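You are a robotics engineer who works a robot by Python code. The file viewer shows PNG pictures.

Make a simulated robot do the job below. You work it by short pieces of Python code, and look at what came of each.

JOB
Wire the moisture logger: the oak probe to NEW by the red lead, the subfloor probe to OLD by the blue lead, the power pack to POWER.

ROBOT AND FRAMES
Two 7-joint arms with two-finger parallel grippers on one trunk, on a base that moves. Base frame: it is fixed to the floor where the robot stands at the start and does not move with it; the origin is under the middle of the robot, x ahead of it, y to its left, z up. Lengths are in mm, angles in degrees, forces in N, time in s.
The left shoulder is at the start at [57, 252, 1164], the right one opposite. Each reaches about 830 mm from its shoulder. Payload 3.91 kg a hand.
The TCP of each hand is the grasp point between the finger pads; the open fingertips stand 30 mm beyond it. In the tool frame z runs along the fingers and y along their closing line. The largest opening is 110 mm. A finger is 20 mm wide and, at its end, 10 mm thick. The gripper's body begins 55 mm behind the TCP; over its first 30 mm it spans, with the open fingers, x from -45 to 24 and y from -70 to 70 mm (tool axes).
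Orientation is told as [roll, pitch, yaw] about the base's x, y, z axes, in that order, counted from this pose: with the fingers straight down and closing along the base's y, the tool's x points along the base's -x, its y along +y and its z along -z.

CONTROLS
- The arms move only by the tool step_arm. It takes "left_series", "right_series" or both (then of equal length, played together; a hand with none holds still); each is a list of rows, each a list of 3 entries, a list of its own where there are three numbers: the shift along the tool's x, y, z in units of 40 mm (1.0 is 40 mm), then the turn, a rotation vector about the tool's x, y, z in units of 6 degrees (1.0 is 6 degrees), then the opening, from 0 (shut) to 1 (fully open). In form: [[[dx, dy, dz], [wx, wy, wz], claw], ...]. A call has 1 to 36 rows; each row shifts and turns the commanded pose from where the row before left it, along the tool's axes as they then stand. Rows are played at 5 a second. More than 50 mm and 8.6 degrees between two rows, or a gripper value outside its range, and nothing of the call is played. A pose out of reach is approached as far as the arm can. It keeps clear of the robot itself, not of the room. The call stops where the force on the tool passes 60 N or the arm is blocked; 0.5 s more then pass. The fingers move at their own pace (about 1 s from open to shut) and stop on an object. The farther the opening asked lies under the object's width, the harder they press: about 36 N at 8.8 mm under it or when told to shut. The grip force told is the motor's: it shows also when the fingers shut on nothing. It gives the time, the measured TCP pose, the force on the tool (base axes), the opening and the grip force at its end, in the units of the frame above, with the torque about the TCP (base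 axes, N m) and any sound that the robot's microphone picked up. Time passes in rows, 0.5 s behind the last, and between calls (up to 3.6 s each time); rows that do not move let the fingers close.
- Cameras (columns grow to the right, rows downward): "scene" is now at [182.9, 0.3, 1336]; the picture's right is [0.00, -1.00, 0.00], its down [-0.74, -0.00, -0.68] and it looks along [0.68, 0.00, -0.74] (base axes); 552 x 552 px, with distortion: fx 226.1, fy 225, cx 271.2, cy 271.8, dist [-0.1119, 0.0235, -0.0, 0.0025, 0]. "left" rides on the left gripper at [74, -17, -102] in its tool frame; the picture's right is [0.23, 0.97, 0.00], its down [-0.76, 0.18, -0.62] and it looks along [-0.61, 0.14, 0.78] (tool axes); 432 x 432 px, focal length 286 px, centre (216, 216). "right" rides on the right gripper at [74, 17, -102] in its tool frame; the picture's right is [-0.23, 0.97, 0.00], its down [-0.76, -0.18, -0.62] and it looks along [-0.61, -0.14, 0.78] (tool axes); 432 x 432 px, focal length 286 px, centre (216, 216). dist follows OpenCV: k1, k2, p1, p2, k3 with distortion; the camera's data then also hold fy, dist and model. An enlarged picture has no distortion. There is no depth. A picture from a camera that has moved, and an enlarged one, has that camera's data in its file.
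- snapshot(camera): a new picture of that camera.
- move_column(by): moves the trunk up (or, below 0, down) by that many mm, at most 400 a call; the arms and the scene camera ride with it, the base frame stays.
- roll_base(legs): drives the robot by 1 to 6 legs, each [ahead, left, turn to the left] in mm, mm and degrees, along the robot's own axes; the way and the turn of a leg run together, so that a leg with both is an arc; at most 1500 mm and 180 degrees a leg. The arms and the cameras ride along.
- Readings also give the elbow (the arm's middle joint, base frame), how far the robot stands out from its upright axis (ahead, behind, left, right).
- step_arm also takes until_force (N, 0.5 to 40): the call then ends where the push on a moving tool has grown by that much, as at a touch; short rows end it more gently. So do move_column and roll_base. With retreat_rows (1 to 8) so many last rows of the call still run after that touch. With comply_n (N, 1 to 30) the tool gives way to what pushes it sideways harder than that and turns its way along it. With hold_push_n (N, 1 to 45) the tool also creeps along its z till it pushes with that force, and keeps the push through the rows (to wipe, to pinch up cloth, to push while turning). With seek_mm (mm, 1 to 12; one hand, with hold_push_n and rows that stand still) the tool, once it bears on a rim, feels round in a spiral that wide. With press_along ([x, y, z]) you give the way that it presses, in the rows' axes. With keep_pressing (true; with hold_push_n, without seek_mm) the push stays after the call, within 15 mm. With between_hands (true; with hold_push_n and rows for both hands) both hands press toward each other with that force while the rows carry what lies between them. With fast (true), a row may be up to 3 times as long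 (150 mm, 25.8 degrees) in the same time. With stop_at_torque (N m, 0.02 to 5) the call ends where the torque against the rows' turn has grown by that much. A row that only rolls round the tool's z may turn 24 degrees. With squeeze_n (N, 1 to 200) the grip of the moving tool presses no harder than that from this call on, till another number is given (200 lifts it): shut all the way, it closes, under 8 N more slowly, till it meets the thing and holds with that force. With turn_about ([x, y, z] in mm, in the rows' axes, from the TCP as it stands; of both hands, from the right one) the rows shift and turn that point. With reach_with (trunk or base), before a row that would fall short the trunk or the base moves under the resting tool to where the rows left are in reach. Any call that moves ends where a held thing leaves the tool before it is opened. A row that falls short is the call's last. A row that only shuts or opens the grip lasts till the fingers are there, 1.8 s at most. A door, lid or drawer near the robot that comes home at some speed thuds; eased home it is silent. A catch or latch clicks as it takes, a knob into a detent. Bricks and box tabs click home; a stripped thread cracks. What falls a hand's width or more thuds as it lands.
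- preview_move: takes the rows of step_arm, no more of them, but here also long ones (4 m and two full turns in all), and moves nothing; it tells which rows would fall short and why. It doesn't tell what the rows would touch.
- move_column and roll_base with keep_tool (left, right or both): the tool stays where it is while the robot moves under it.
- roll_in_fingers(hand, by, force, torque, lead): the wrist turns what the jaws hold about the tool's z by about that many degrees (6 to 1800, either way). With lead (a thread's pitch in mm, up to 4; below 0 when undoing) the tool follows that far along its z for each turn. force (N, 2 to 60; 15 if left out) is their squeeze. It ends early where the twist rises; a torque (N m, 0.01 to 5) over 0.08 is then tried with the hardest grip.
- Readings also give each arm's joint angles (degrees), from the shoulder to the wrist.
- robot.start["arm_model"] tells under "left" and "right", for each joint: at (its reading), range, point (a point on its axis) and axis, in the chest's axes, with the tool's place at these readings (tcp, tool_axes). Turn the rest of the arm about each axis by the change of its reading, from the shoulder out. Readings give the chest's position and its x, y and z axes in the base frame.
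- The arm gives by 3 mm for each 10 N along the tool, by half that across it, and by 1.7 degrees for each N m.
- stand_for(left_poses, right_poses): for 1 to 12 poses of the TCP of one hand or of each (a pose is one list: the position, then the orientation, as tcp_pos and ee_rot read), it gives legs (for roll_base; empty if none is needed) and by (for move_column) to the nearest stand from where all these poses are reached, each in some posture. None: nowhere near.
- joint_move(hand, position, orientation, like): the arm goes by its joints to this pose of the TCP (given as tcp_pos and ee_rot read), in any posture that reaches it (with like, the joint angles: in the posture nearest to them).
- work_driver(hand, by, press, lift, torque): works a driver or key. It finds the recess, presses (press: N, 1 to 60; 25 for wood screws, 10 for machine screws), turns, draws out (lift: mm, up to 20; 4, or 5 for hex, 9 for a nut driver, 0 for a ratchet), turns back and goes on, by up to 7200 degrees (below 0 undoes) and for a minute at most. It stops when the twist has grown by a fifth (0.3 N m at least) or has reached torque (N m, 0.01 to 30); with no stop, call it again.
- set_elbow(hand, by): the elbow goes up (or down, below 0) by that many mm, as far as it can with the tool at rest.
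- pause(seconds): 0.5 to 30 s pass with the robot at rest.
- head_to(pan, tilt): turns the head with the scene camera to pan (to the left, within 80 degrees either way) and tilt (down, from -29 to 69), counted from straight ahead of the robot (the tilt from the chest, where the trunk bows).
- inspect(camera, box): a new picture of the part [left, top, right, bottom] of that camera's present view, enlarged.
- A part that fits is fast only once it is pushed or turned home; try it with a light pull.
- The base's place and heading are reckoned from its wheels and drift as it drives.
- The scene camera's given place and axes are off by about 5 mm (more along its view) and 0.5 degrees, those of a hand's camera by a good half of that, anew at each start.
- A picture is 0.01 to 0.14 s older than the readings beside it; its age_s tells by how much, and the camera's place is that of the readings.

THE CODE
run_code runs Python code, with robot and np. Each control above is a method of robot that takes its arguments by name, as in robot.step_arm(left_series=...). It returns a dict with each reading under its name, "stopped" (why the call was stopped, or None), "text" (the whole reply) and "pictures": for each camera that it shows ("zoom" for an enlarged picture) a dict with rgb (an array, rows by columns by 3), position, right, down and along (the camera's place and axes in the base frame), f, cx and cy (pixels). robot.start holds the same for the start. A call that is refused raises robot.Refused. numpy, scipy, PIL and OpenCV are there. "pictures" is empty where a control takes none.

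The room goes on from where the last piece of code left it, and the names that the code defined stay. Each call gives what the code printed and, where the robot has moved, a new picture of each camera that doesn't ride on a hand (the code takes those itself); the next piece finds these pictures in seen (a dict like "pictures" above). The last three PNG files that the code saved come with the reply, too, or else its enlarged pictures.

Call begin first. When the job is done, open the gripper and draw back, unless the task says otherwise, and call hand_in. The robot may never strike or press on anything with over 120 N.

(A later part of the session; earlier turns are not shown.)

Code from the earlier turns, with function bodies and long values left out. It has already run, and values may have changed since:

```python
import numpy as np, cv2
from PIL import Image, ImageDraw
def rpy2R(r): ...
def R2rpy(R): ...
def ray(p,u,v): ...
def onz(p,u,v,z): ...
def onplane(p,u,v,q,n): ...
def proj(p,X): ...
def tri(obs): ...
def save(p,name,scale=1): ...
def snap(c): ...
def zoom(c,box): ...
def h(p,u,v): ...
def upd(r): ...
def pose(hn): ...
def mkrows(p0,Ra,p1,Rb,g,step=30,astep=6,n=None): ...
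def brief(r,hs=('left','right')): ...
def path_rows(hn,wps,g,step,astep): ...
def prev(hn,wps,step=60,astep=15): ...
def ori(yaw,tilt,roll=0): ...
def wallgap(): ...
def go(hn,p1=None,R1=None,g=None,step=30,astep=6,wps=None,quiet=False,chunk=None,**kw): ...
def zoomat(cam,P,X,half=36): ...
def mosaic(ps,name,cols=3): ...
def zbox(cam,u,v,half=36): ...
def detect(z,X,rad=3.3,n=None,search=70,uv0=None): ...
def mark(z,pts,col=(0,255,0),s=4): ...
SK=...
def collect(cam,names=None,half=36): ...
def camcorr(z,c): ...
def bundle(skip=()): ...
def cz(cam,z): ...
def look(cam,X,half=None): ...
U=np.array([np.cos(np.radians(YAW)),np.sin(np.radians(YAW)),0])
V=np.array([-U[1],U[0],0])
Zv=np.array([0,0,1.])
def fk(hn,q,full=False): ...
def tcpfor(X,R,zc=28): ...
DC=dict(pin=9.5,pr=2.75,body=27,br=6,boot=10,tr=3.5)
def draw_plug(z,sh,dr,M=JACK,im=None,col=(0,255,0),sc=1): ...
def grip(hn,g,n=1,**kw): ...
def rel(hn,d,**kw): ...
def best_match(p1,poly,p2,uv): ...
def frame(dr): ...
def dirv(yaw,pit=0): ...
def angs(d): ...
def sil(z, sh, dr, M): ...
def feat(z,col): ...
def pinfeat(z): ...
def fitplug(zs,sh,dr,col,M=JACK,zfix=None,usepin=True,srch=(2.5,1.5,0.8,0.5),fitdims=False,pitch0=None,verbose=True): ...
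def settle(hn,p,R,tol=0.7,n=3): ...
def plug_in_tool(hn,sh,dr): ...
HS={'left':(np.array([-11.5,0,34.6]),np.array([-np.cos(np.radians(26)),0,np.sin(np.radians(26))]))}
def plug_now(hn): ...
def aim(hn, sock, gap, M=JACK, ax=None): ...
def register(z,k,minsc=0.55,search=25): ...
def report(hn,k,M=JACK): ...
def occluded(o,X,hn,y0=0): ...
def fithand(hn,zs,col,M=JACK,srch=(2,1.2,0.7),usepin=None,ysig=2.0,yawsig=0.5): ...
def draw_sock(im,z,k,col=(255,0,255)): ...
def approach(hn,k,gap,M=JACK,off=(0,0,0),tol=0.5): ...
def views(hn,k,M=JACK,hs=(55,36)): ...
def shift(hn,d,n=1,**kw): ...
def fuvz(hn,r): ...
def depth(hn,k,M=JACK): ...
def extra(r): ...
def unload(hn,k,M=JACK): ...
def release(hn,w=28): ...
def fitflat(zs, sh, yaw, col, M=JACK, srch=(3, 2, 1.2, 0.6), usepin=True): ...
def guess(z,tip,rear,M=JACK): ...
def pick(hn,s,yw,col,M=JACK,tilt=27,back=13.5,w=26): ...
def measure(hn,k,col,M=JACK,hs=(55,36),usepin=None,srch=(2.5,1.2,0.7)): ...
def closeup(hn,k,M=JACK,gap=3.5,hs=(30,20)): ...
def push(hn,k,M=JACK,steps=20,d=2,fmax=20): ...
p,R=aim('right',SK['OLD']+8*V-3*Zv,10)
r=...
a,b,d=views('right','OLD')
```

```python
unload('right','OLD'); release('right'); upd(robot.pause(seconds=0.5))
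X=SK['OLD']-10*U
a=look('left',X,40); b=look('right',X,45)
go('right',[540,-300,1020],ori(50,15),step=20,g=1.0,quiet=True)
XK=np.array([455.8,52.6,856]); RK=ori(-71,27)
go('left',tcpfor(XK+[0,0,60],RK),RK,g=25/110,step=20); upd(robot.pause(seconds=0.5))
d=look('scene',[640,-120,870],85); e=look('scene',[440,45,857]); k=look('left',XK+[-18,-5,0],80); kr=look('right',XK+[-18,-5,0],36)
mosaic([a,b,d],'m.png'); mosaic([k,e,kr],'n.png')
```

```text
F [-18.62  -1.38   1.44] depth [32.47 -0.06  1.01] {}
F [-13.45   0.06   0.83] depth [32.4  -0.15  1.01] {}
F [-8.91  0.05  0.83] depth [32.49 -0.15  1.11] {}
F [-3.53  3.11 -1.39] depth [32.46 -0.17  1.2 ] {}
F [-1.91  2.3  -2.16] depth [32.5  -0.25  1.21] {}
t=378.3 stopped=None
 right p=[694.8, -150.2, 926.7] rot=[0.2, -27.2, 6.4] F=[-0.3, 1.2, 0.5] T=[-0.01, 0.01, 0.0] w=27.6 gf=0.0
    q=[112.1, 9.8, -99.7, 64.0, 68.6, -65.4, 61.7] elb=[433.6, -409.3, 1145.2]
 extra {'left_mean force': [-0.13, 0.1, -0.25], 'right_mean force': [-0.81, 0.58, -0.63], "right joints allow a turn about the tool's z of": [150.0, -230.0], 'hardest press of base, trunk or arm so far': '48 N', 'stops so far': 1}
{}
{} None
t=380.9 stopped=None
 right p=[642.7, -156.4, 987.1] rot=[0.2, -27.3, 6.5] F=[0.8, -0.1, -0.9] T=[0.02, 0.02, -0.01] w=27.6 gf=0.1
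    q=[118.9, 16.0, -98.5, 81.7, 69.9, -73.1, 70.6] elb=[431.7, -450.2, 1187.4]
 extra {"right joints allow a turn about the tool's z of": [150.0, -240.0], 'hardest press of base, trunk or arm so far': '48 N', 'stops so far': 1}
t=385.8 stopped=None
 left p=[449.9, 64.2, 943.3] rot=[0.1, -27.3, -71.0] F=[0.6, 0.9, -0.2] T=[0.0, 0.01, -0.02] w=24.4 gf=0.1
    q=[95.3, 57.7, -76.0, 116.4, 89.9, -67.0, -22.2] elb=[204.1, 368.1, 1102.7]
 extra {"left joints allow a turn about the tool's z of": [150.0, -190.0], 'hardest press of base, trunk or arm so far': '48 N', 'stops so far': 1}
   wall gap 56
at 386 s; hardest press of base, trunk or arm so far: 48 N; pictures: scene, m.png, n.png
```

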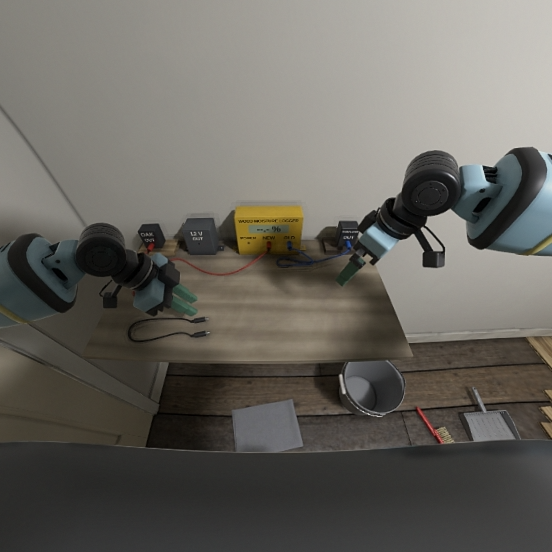

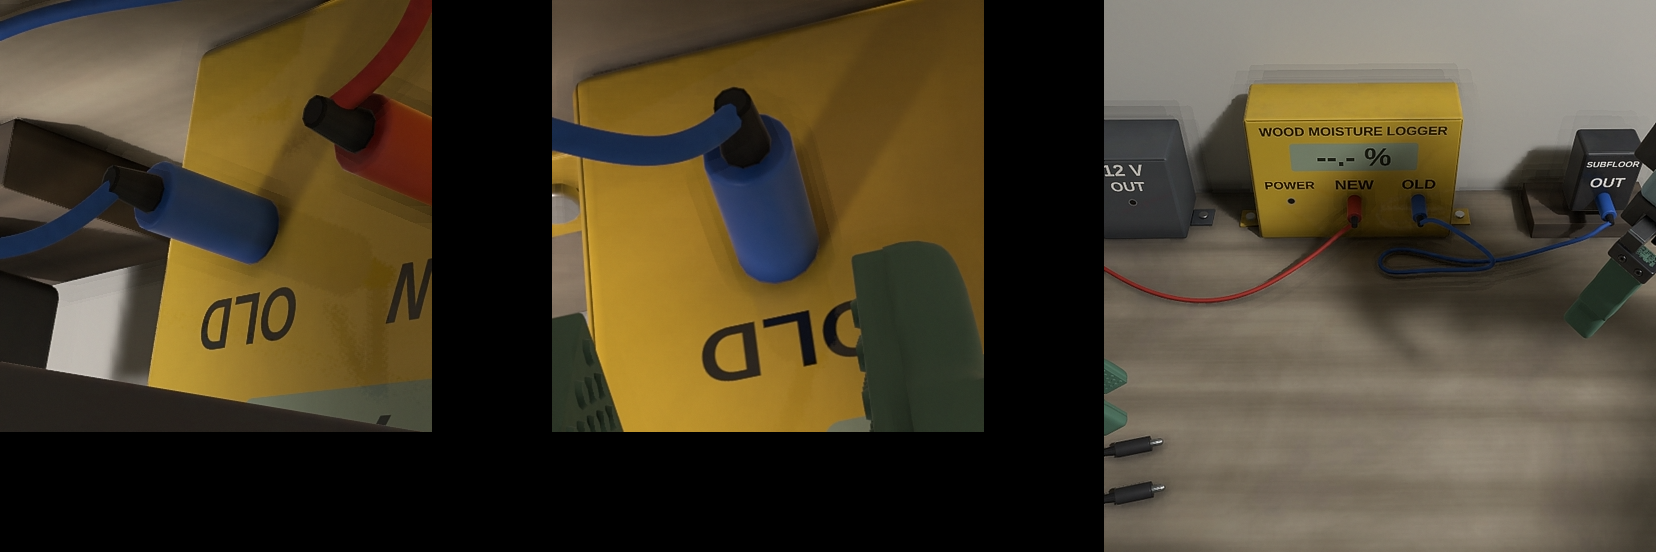

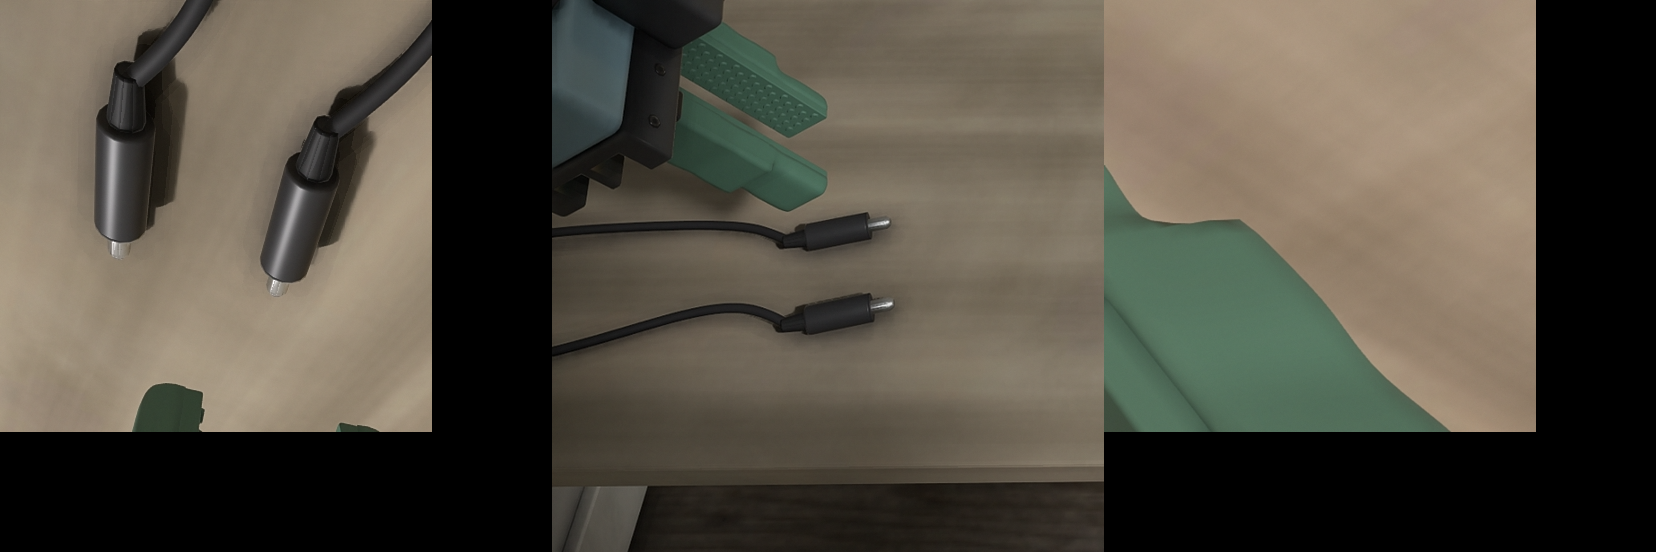

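```python
s1,y1=guess(e,(890-552,222),(779-552,241),DC); s2,y2=guess(e,(893-552,302),(777-552,326),DC); print(s1,y1,s2,y2)
shift('left',40*Zv-20*V,n=3)
r=upd(robot.roll_base(legs=[[0,-100,0]])); brief(r); print(r['robot x, y, heading'],wallgap())
upd(robot.pause(seconds=1))
go('left',[520,60,990],ori(0,28),g=1.0,step=20); upd(robot.pause(seconds=0.8))
for cam,ks in(('left',['12v','POWER']),('scene',['12v','POWER']),('right',['POWER'])):
    for kk in ks:
        z=look(cam,SK[kk],36 if cam!='scene' else 46); print(cam,end=''); register(z,kk,search=70 if cam!='scene' else 25)
```

```text
length 46.88098614088568
length 46.64022656886428
[459.83  40.47 856.  ] -72.42621286430396 [423.09  27.67 856.  ] -70.63678805974855
t=389.2 stopped=None
 left p=[466.8, -59.0, 983.1] rot=[0.0, -27.2, -71.0] F=[-1.2, -0.6, 0.1] T=[0.0, 0.0, -0.03] w=24.4 gf=0.1
    q=[100.6, 54.8, -75.3, 117.1, 92.5, -70.5, -17.6] elb=[231.3, 253.8, 1119.1]
 right p=[552.7, -402.4, 1019.3] rot=[0.2, -15.0, 50.2] F=[-0.3, 0.4, -0.8] T=[0.02, -0.01, -0.01] w=109.6 gf=0.1
    q=[123.1, 47.0, -94.5, 109.4, 91.7, -75.6, 19.3] elb=[384.5, -720.0, 1200.4]
 extra {'hardest press of base, trunk or arm so far': '48 N', 'stops so far': 1}
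[27.1, -280.7, 6.7] 173.7722
t=393.1 stopped=None
 left p=[517.9, 61.1, 991.4] rot=[-0.2, -28.2, 0.1] F=[1.2, 0.1, 0.1] T=[0.01, 0.01, -0.01] w=109.4 gf=0.2
    q=[100.6, 60.6, -74.6, 117.5, 64.5, -77.6, 50.3] elb=[206.3, 273.5, 1126.4]
 extra {"left joints allow a turn about the tool's z of": [230.0, -150.0], 'hardest press of base, trunk or arm so far': '48 N', 'stops so far': 1}
   wall gap 151
left  reg 12v score 1.10 shift mm [-1.63  0.16]
left  reg POWER score 1.28 shift mm [-1.59  0.5 ]
scene  reg 12v score 1.05 shift mm [0.72 0.05]
scene  reg POWER score 0.82 shift mm [ 0.49 -0.64]
right  reg POWER score 0.01 shift mm [12.62 -1.42]
at 394 s; hardest press of base, trunk or arm so far: 48 N; pictures: scene, 716_zoom.png, 718_zoom.png, 720_zoom.png
```

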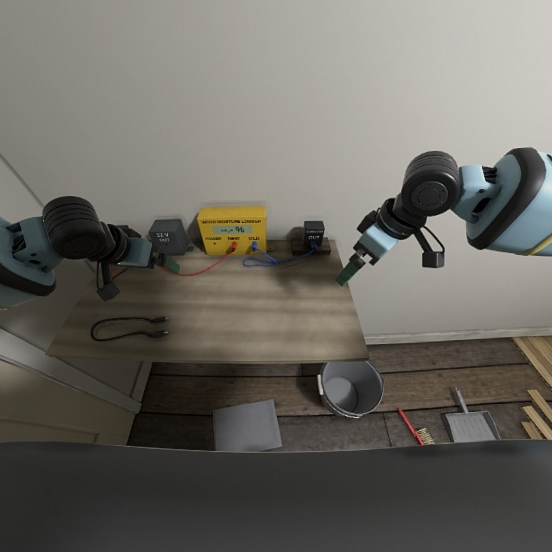

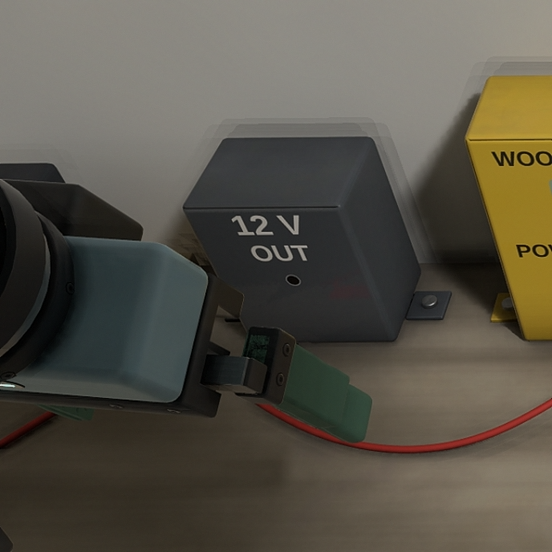

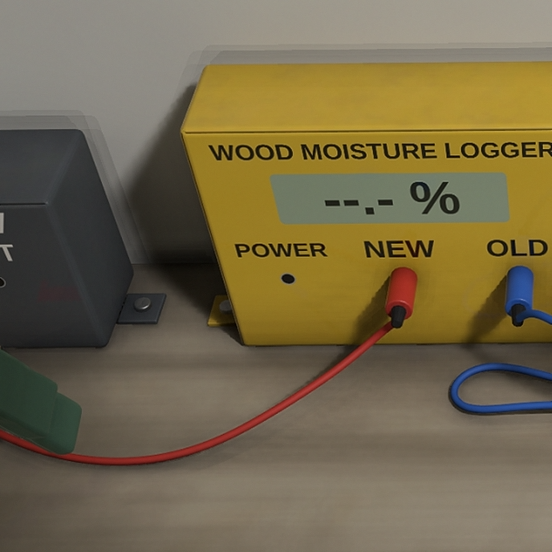

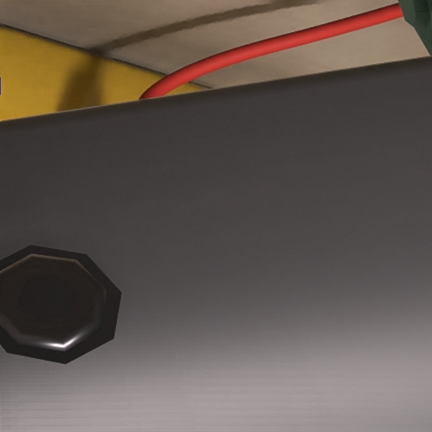

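```python
XK=s1-14.5*dirv(y1); RK=ori(y1,25)
go('left',tcpfor(XK+[0,0,30],RK),RK,g=24/110,step=20); upd(robot.pause(seconds=0.6))
k=look('left',XK,60); e=look('scene',XK)
DC.update(br=5.7,body=27)
s,yw,ims=fitflat([k],s1,y1,'black',DC,usepin=False,srch=(2.5,1.2,0.6))
mosaic([cv2.resize(i,None,fx=1.6,fy=1.6) for i in ims]+[draw_plug(e,s,dirv(yw),DC)],'m.png')
```

```text
t=397.4 stopped=None
 left p=[452.6, 64.6, 909.9] rot=[0.0, -25.1, -72.2] F=[0.2, 0.3, 0.6] T=[-0.02, -0.04, -0.01] w=23.8 gf=0.0
    q=[91.4, 68.5, -76.5, 110.0, 96.1, -66.1, -42.0] elb=[158.7, 290.8, 1109.9]
 extra {"left joints allow a turn about the tool's z of": [130.0, -210.0], 'hardest press of base, trunk or arm so far': '48 N', 'stops so far': 1}
   wall gap 128
flat [460.48  40.84 -71.3 ] [33]
at 398 s; hardest press of base, trunk or arm so far: 48 N; pictures: scene, m.png
```

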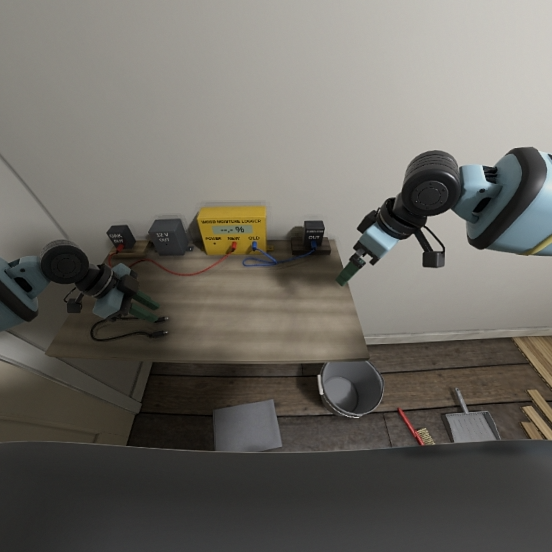

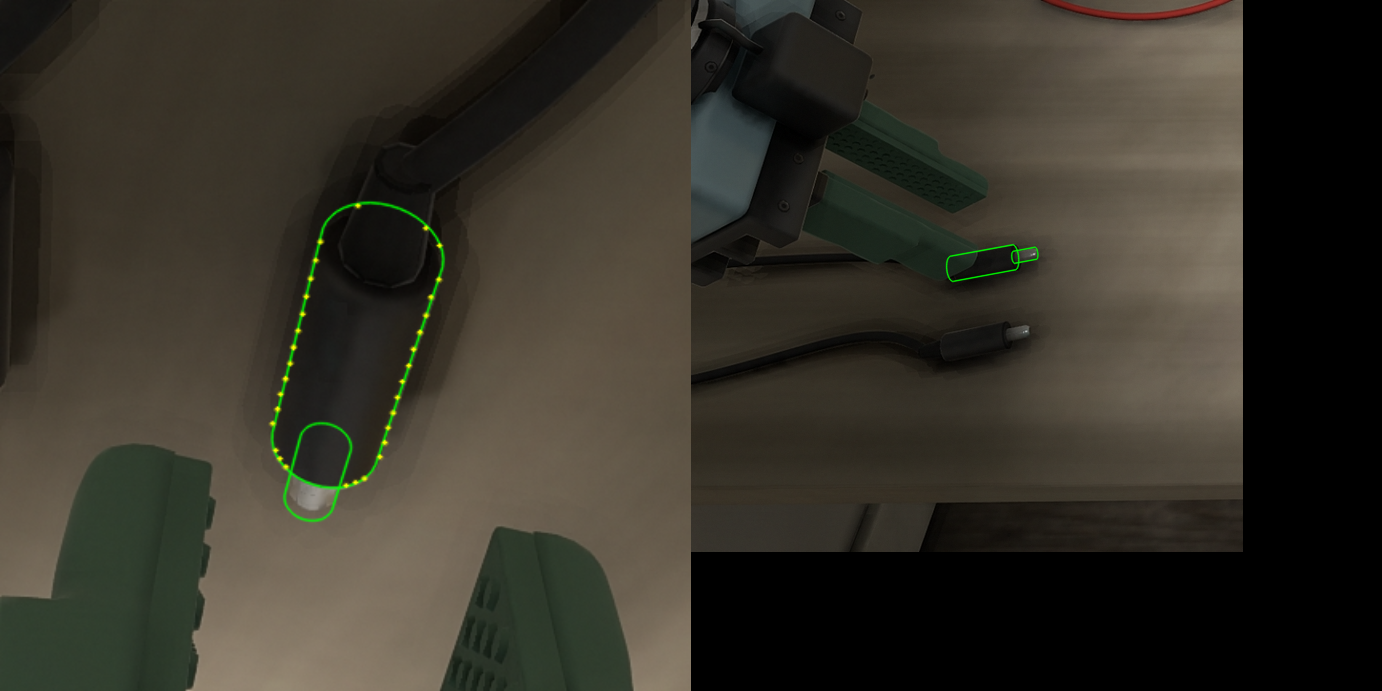

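```python
ims=pick('left',s,yw,'black',DC,tilt=25,back=14.5,w=23)
HS['left'][0][1]=-1.5
p,R=aim('left',SK['12v'],45,DC); go('left',wps=[([520,80,940],ori(-35,25)),(p,R)],step=12,astep=4)
w=[([540,-200,1000],ori(65,25)),([590,-50,940],ori(75,36))]; prev('right',w)
```

```text
flat [460.43  40.42 -71.04] [34]
offset [ -1.29  -0.53 -15.67] yaw diff 0.6594894409288372
stopped in row 6 (left hand):  [449.8  65.3 882.7]
t=403.1 stopped=None
 left p=[449.3, 65.8, 883.2] rot=[0.0, -25.0, -71.7] F=[0.6, -0.3, 0.0] T=[0.0, -0.03, 0.01] w=10.3 gf=35.8
    q=[90.3, 68.3, -80.0, 109.3, 94.5, -61.9, -42.5] elb=[157.7, 288.6, 1104.1]
 extra {'left_mean force': [-0.16, -0.11, -0.03], 'right_mean force': [0.15, 0.23, -0.12], "left joints allow a turn about the tool's z of": [130.0, -210.0], 'hardest press of base, trunk or arm so far': '48 N', 'stops so far': 1}
HS (array([-13.45,   0.  ,  36.45]), array([-0.91,  0.  ,  0.42]))
t=410.4 stopped=None
 left p=[604.4, 111.3, 927.7] rot=[0.1, -25.1, 7.0] F=[-0.2, 0.2, 0.5] T=[-0.01, -0.01, -0.01] w=10.3 gf=36.3
    q=[98.5, 51.1, -78.5, 91.1, 63.7, -70.4, 42.3] elb=[248.9, 243.0, 1105.2]
 extra {"left joints allow a turn about the tool's z of": [220.0, -200.0], 'hardest press of base, trunk or arm so far': '48 N', 'stops so far': 1}
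   wall gap 187
7 rows: every row is in reach
at 410 s; hardest press of base, trunk or arm so far: 48 N; pictures: scene, 733_zoom.png
```

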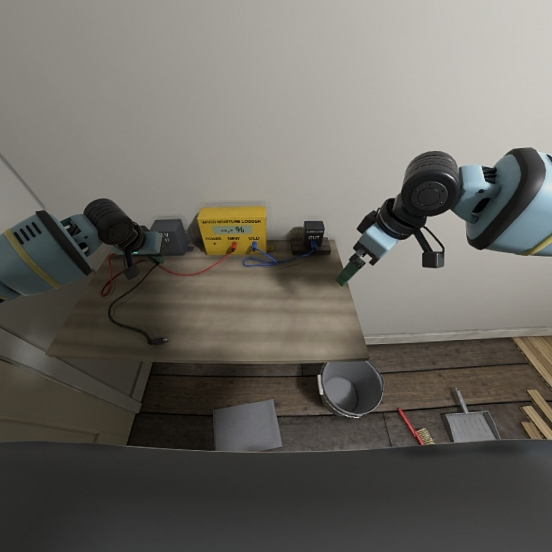

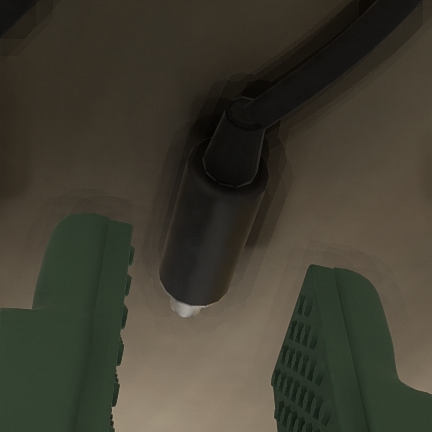

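```python
go('right',wps=w,step=20,quiet=True)
p,R=aim('left',SK['12v']-6*V-4*Zv,14,DC); go('left',p,R,step=8,quiet=True)
e=measure('left','12v','black',DC,hs=(50,36))
```

```text
reg 12v score 0.73 shift mm [-0.33  0.12]
  reg 12v score 0.95 shift mm [-1.63 -0.03]
inhand [-13.22  -0.65  33.97  26.18   0.13] n [21, 12] med 0.22
tip rel socket: along -15.27 left -4.38 up -1.93  yaw/pitch [ 0.33 -1.58]
at 417 s; hardest press of base, trunk or arm so far: 48 N; pictures: scene, m.png
```

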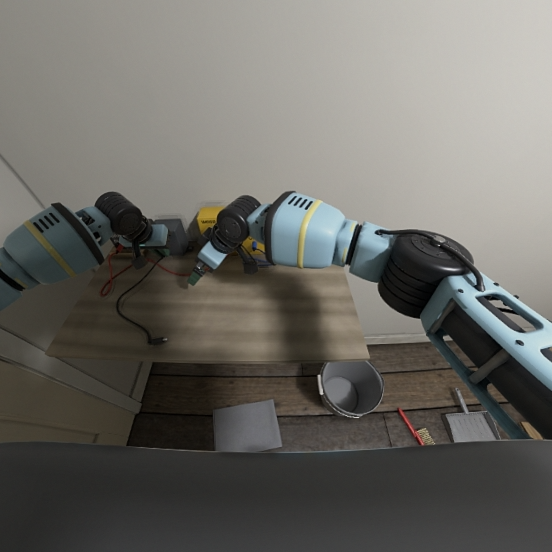

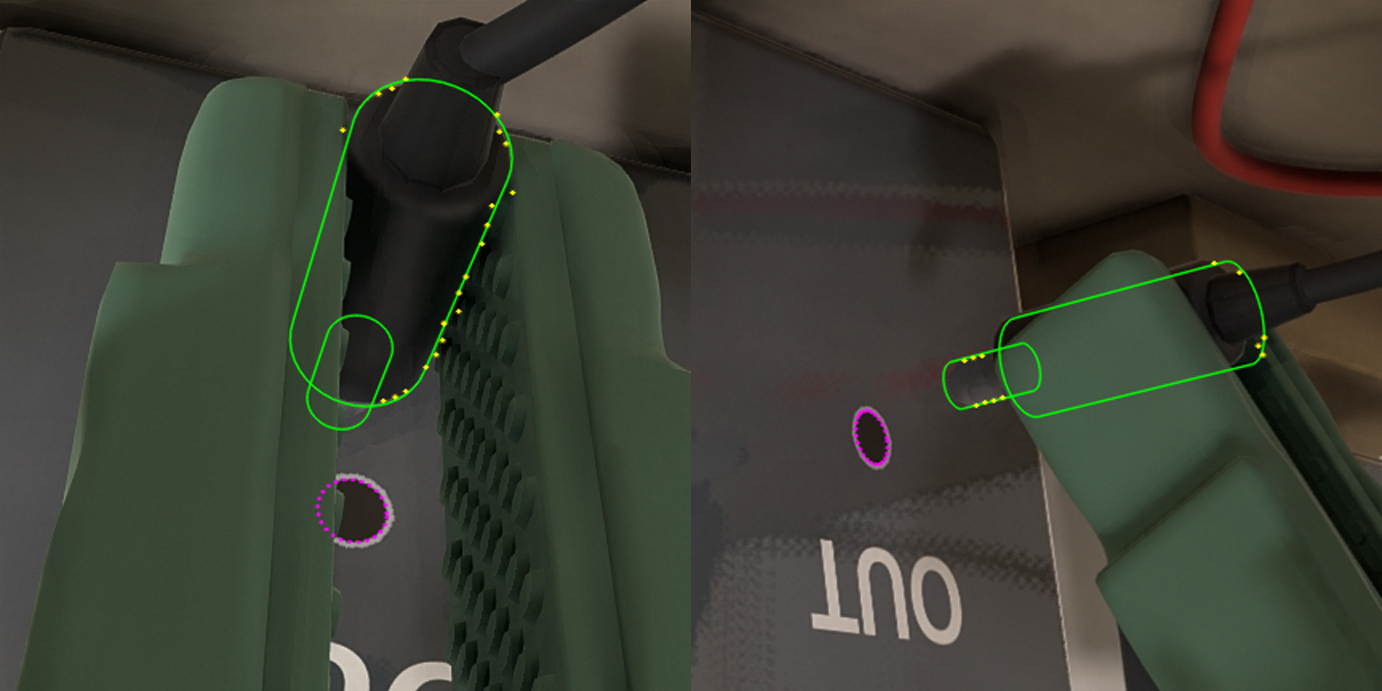

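```python
shift('left',8*U-2.0*V,n=4)
e=measure('left','12v','black',DC,hs=(45,36),srch=(1.2,0.8,0.5))
def bright(im,g=0.6):
    return (255*(np.asarray(im)/255.)**g).astype(np.uint8)
im=np.array(Image.open('m.png')); Image.fromarray(bright(im)).save('m.png')
```

```text
reg 12v score 1.07 shift mm [-0.15 -0.65]
  reg 12v score 0.99 shift mm [-1.66 -0.02]
inhand [-13.62  -1.51  32.91  27.48   0.18] n [21, 10] med 0.16
tip rel socket: along -7.26 left -6.67 up -1.52  yaw/pitch [ 0.38 -2.88]
at 419 s; hardest press of base, trunk or arm so far: 48 N; pictures: scene, m.png
```

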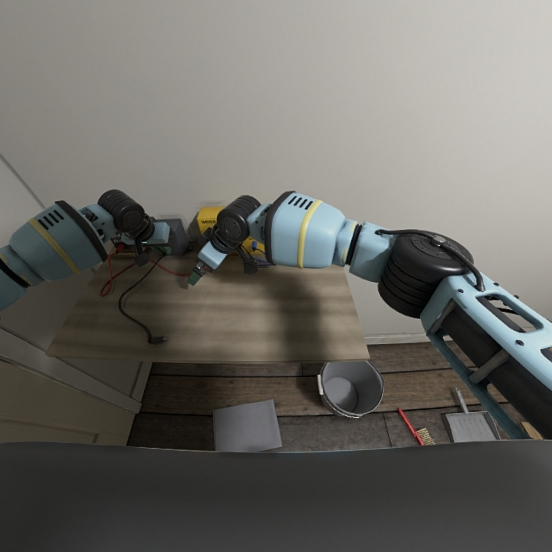

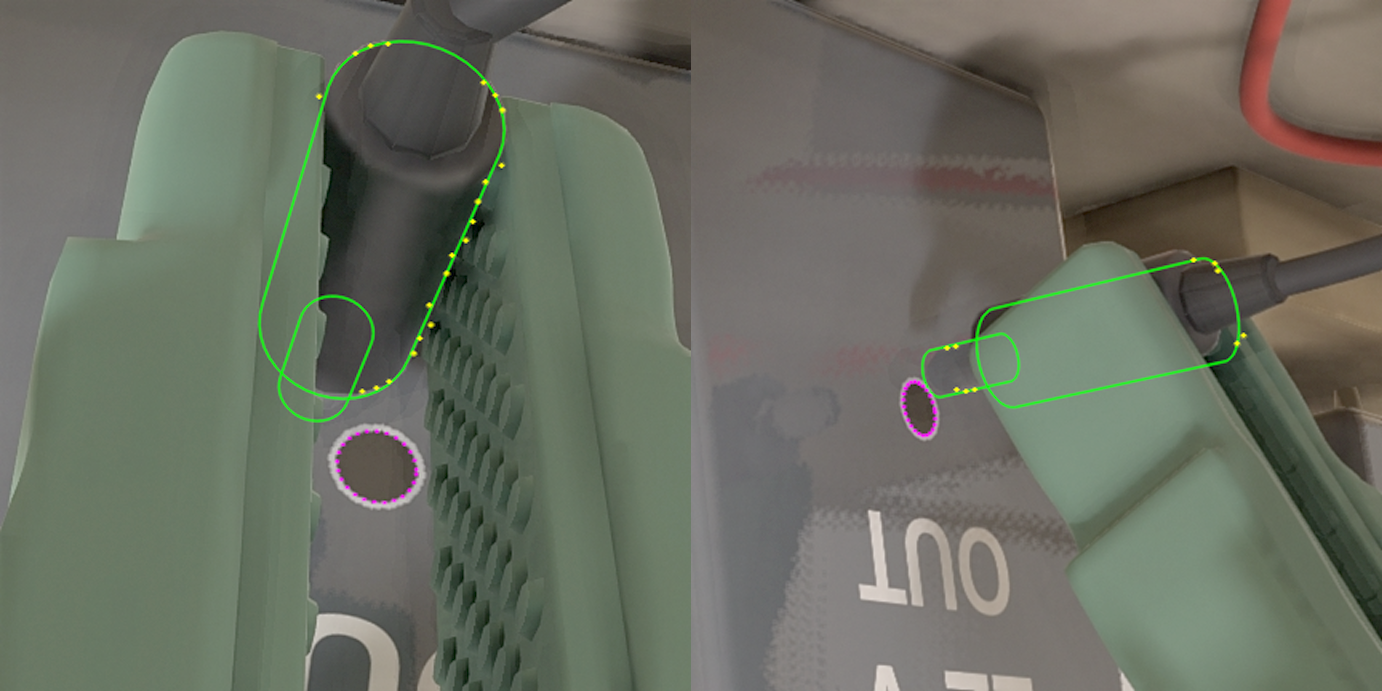

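```python
shift('left',6.7*V+1.8*Zv+4*U,n=4); upd(robot.pause(seconds=0.8))
a,b=closeup('left','12v',DC)
im=np.array(Image.open('n.png')); Image.fromarray(bright(im)).save('n.png')
```

```text
reg 12v score 0.92 shift mm [-1.66 -0.01]
at 421 s; hardest press of base, trunk or arm so far: 48 N; pictures: scene, n.png
```

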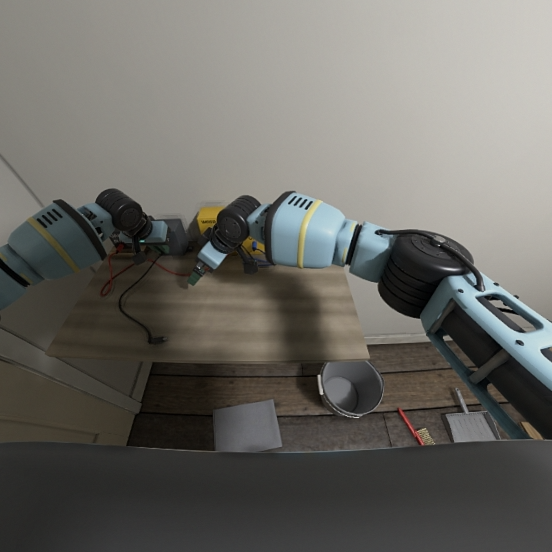

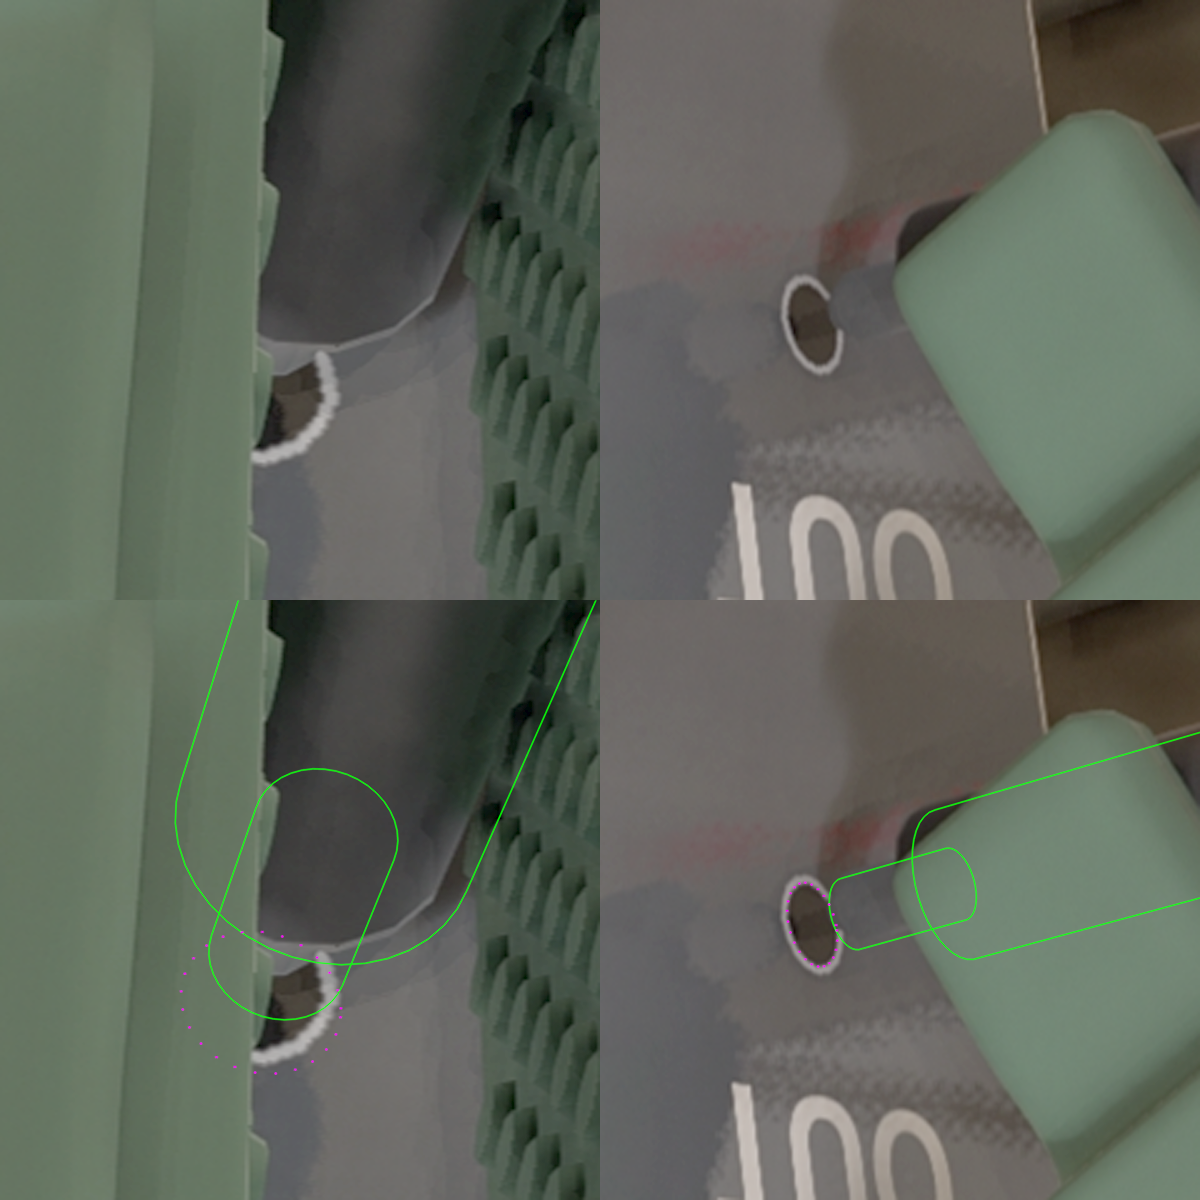

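```python
shift('left',0.3*V+0.25*Zv)
r=shift('left',5*U,n=5,until_force=4); print(r['stopped'],depth('left','12v',DC),fuvz('left',r))
r=push('left','12v',DC,steps=6,d=1.5,fmax=9)
a,b,d=views('left','12v',DC,hs=(45,36)); mosaic([bright(a['rgb']),bright(b['rgb'])],'n.png')
```

```text
None [ 0.11 -0.6   0.46] [-1.51 -0.83 -0.9 ]
depth [ 1.57 -0.17  0.66] F [-4.21 -0.71  0.2 ] T [0.03, 0.1, -0.04] w 10.3 {} 
depth [ 2.57 -0.63  0.19] F [-4.42  0.12 -0.2 ] T [-0.03, 0.13, 0.01] w 10.3 {} 
depth [ 3.75 -0.53  0.03] F [-7.44  0.07 -0.4 ] T [0.0, 0.2, -0.01] w 10.3 {} 
depth [ 4.14 -1.19  0.47] F [-8.88 -0.17 -0.5 ] T [-0.04, 0.22, 0.01] w 10.3 {} 
depth [ 4.86 -0.61  0.71] F [-11.85  -0.62   0.  ] T [-0.05, 0.27, 0.02] w 10.3 {}
at 426 s; hardest press of base, trunk or arm so far: 48 N; pictures: scene, n.png
```

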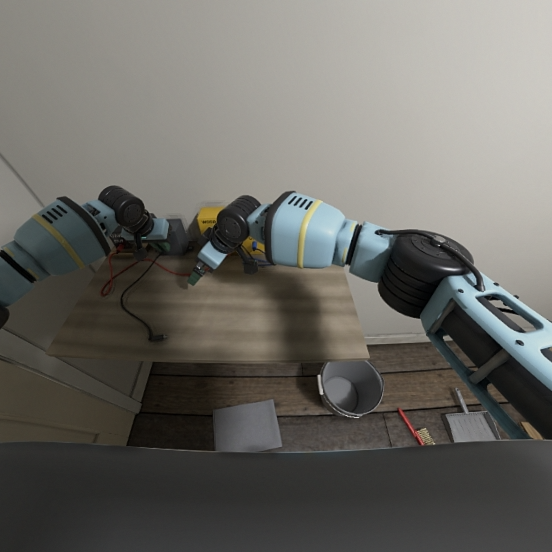

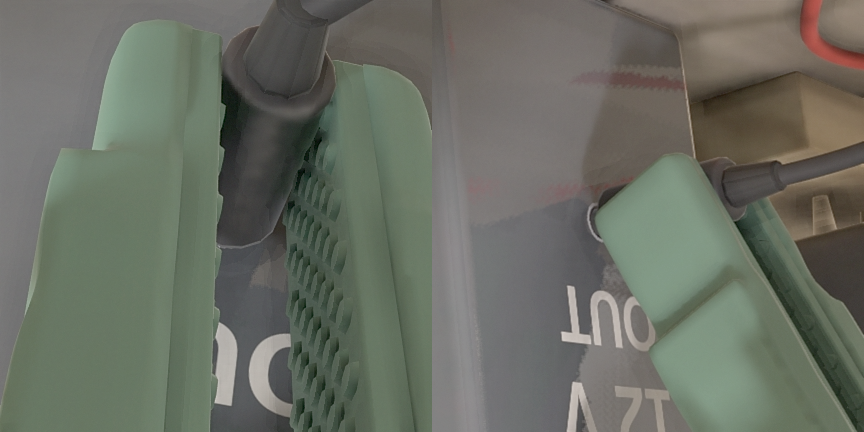

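```python
r=push('left','12v',DC,steps=10,d=1.5,fmax=18)
a,b,d=views('left','12v',DC,hs=(45,36)); mosaic([bright(a['rgb']),bright(b['rgb'])],'n.png')
```

```text
depth [ 8.78 -0.46  0.05] F [-9.1  -1.15 -0.9 ] T [-0.03, 0.24, -0.01] w 10.3 {'heard': 'snap'} 
depth [ 9.3  -0.32  0.15] F [-9.95 -1.55  0.3 ] T [-0.08, 0.25, -0.06] w 10.3 {} 
depth [ 9.25 -0.36  0.19] F [-13.99   0.03  -0.4 ] T [-0.06, 0.29, -0.01] w 10.3 {} 
depth [ 9.3  -0.31  0.13] F [-15.67  -0.58   1.2 ] T [-0.08, 0.31, 0.01] w 10.3 {} 
depth [ 9.41 -0.33  0.1 ] F [-20.53   0.1    1.7 ] T [-0.06, 0.52, 0.03] w 10.3 {}
at 430 s; hardest press of base, trunk or arm so far: 48 N; pictures: scene, n.png
```

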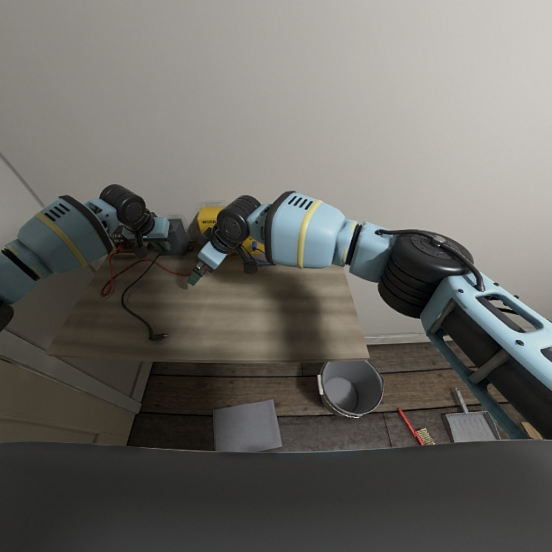

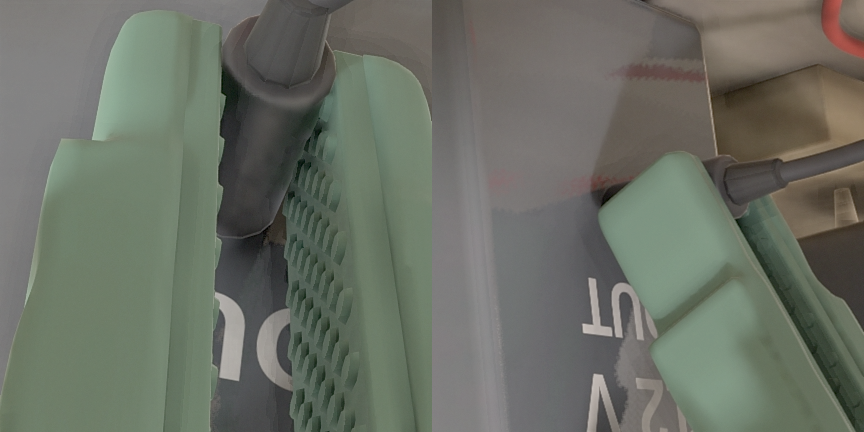

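```python
unload('left','12v',DC); release('left',26); upd(robot.pause(seconds=0.5))
X=SK['12v']-10*U
a=look('left',X,45); b=look('right',X,36)
go('right',wps=[([560,-130,1000],ori(70,30)),([540,-280,1010],ori(60,20))],step=25,quiet=True); upd(robot.pause(seconds=0.5))
e=look('scene',[420,45,857]); mosaic([bright(a['rgb']),bright(b['rgb']),bright(e['rgb'],0.8)],'n.png')
```

```text
F [-20.2   -0.19   0.9 ] depth [ 9.37 -0.33  0.04] {}
F [-15.6   -0.62  -1.6 ] depth [ 9.36 -0.26  0.16] {}
F [-11.28  -1.8   -0.41] depth [ 9.39 -0.31  0.05] {}
F [-5.29 -0.42 -0.93] depth [ 9.31 -0.32  0.13] {}
F [-3.21  0.1  -1.24] depth [ 9.35 -0.51  0.2 ] {}
F [-0.63  0.16 -0.64] depth [ 9.34 -0.37  0.22] {}
t=436.4 stopped=None
 left p=[660.3, 118.2, 925.4] rot=[0.1, -24.6, 6.9] F=[0.0, 0.2, -0.1] T=[-0.04, -0.02, 0.0] w=26.2 gf=0.1
    q=[100.3, 42.1, -77.9, 73.9, 66.2, -68.9, 33.4] elb=[288.3, 207.4, 1104.5]
 extra {'left_mean force': [0.01, 0.2, 0.0], 'right_mean force': [0.38, -0.2, -0.25], "left joints allow a turn about the tool's z of": [210.0, -200.0], 'hardest press of base, trunk or arm so far': '48 N', 'stops so far': 1}
{}
{} None
t=439.2 stopped=None
 left p=[610.4, 114.2, 985.4] rot=[0.1, -24.6, 6.9] F=[-0.4, -0.2, 0.1] T=[-0.01, -0.01, -0.01] w=26.2 gf=0.0
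    q=[105.1, 50.8, -77.0, 90.5, 68.5, -76.7, 40.1] elb=[257.6, 240.9, 1131.4]
 extra {"left joints allow a turn about the tool's z of": [210.0, -200.0], 'hardest press of base, trunk or arm so far': '48 N', 'stops so far': 1}
at 443 s; hardest press of base, trunk or arm so far: 48 N; pictures: scene, n.png
```

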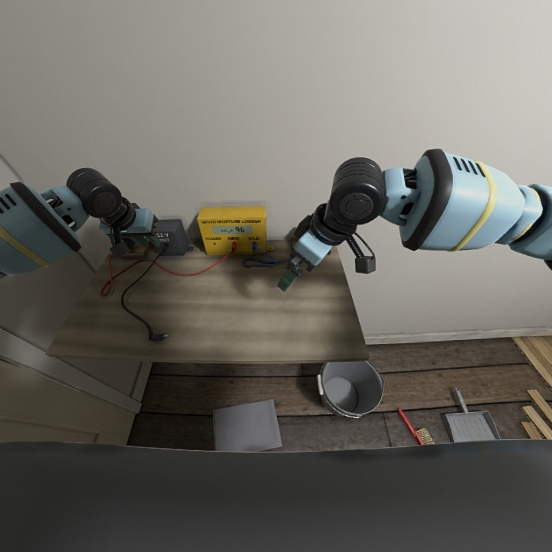

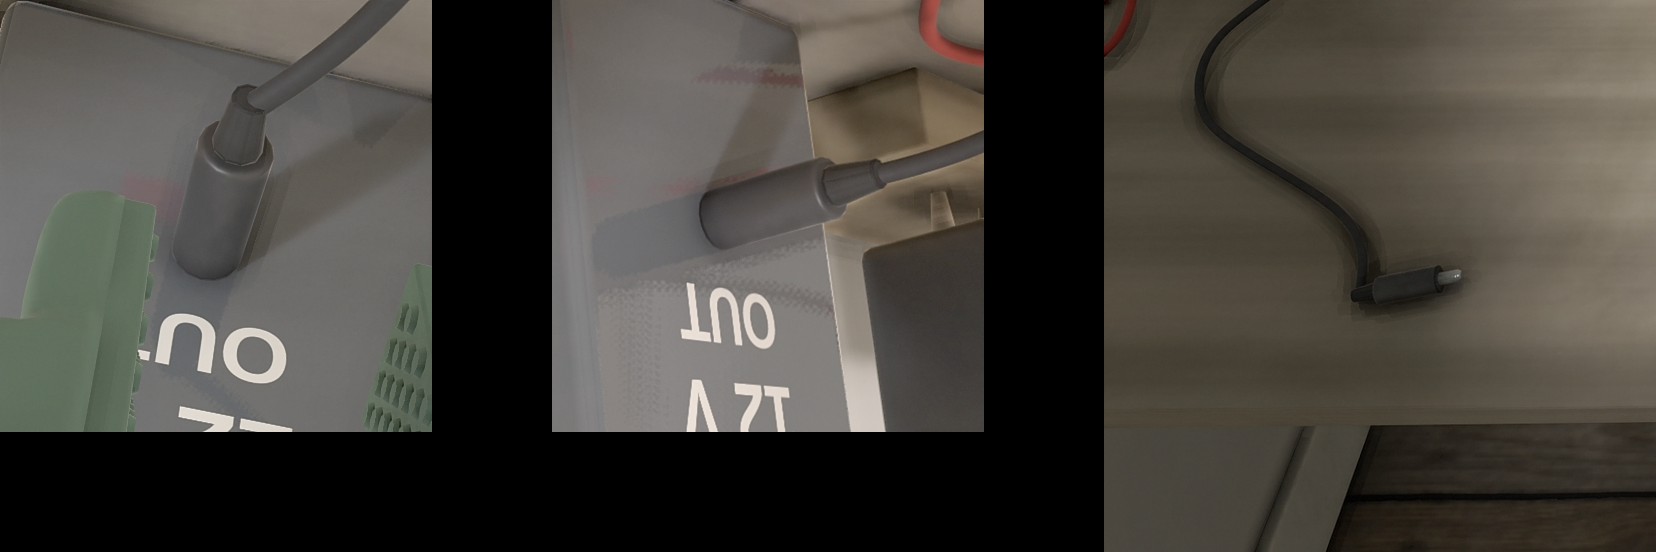

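```python
s,yw=guess(e,(1460-1104,273),(1352-1104,296),DC); print(s,yw)
XK=s-14.5*dirv(yw); RK=ori(yw,25)
go('left',wps=[([520,70,985],ori(-35,25)),(tcpfor(XK+[0,0,35],RK),RK)],g=23/110,step=20); upd(robot.pause(seconds=0.6))
k=look('left',XK,60)
s,yw,ims=fitflat([k],s,yw,'black',DC,usepin=False,srch=(3,2,1.2,0.6))
mosaic([bright(i) for i in ims],'m.png')
```

```text
length 44.87688708110503
[415.59  24.07 855.7 ] -70.10447786734659
t=446.6 stopped=None
 left p=[405.8, 47.0, 916.7] rot=[0.0, -25.3, -70.3] F=[0.0, 0.9, -0.2] T=[-0.01, -0.02, 0.0] w=23.2 gf=0.0
    q=[91.5, 74.6, -77.7, 122.0, 93.4, -63.2, -33.6] elb=[129.5, 299.9, 1120.5]
 extra {"left joints allow a turn about the tool's z of": [130.0, -200.0], 'hardest press of base, trunk or arm so far': '48 N', 'stops so far': 1}
   wall gap 116
flat [413.62  24.78 -71.96] [33]
at 447 s; hardest press of base, trunk or arm so far: 48 N; pictures: scene, m.png
```

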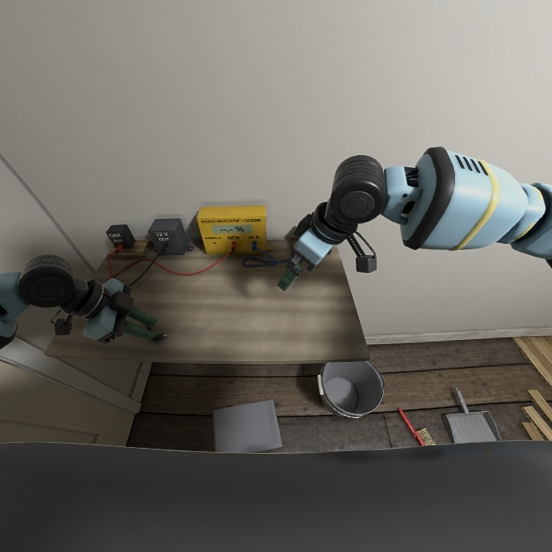

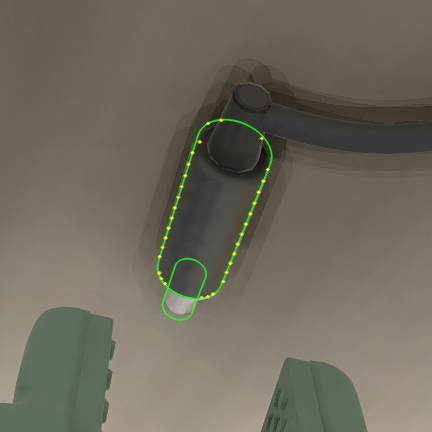

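```python
ims=pick('left',s,yw,'black',DC,tilt=25,back=14.5,w=23)
HS['left'][0][1]=-1.5; HS['left'][0][2]-=1.5
p,R=aim('left',SK['POWER'],45,DC); go('left',wps=[([500,10,945],ori(-35,25)),(p,R)],step=12,astep=4)
go('right',[600,-205,945],ori(75,36),step=20,quiet=True)
p,R=aim('left',SK['POWER']-7*V-3*Zv,11,DC); go('left',p,R,step=8,quiet=True)
DC.update(br=5.85)
e=measure('left','POWER','black',DC,hs=(50,36))
im=np.array(Image.open('m.png')); Image.fromarray(bright(im,0.75)).save('m.png')
```

```text
flat [413.05  23.88 -71.83] [33]
offset [ -2.7   -0.17 -15.63] yaw diff 0.3708618247715094
stopped in row 5 (left hand):  [404.6  51.9 881.6]
t=452.2 stopped=None
 left p=[404.2, 51.5, 882.5] rot=[0.0, -24.8, -72.1] F=[-0.4, 0.9, -0.9] T=[0.01, 0.0, 0.0] w=10.8 gf=35.6
    q=[87.7, 73.8, -79.3, 120.0, 91.0, -60.2, -37.2] elb=[126.2, 297.6, 1109.6]
 extra {'left_mean force': [-0.17, -0.32, 0.04], 'right_mean force': [0.0, 0.06, 0.05], "left joints allow a turn about the tool's z of": [130.0, -210.0], 'hardest press of base, trunk or arm so far': '48 N', 'stops so far': 1}
HS (array([-15.15,   0.  ,  36.36]), array([-0.91,  0.  ,  0.42]))
t=459.3 stopped=None
 left p=[621.6, -35.7, 925.5] rot=[-0.3, -25.0, 6.7] F=[0.4, 0.2, -0.6] T=[0.01, 0.0, -0.01] w=10.8 gf=36.2
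    q=[98.0, 33.6, -77.6, 91.2, 55.9, -79.2, 57.0] elb=[316.8, 168.3, 1083.5]
 extra {"left joints allow a turn about the tool's z of": [240.0, -170.0], 'hardest press of base, trunk or arm so far': '48 N', 'stops so far': 1}
   wall gap 269
  reg POWER score 0.79 shift mm [1.25 0.92]
  reg POWER score 0.83 shift mm [-1.29 -0.82]
inhand [-13.42   0.06  35.6   25.88   0.58] n [18, 13] med 0.10
tip rel socket: along -11.21 left -5.01 up -5.55  yaw/pitch [ 1.21 -1.08]
at 463 s; hardest press of base, trunk or arm so far: 48 N; pictures: scene, m.png
```

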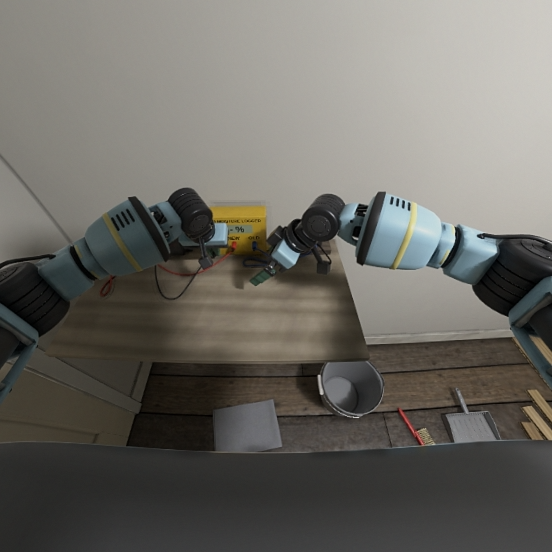

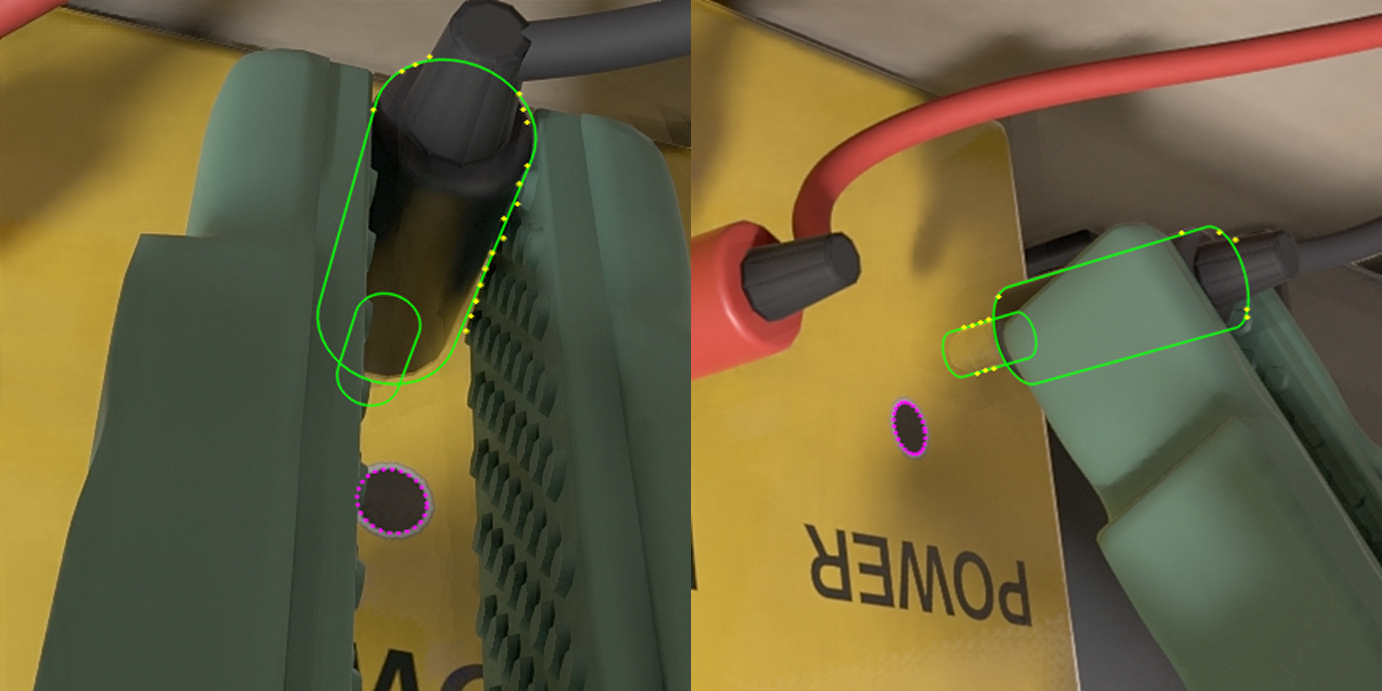

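```python
shift('left',5.6*V+5.6*Zv+7.5*U,n=4); upd(robot.pause(seconds=0.8))
a,b=closeup('left','POWER',DC)
im=np.array(Image.open('n.png')); Image.fromarray(bright(im,0.8)).save('n.png')
```

```text
reg POWER score 1.03 shift mm [-1.26 -0.88]
at 465 s; hardest press of base, trunk or arm so far: 48 N; pictures: scene, n.png
```

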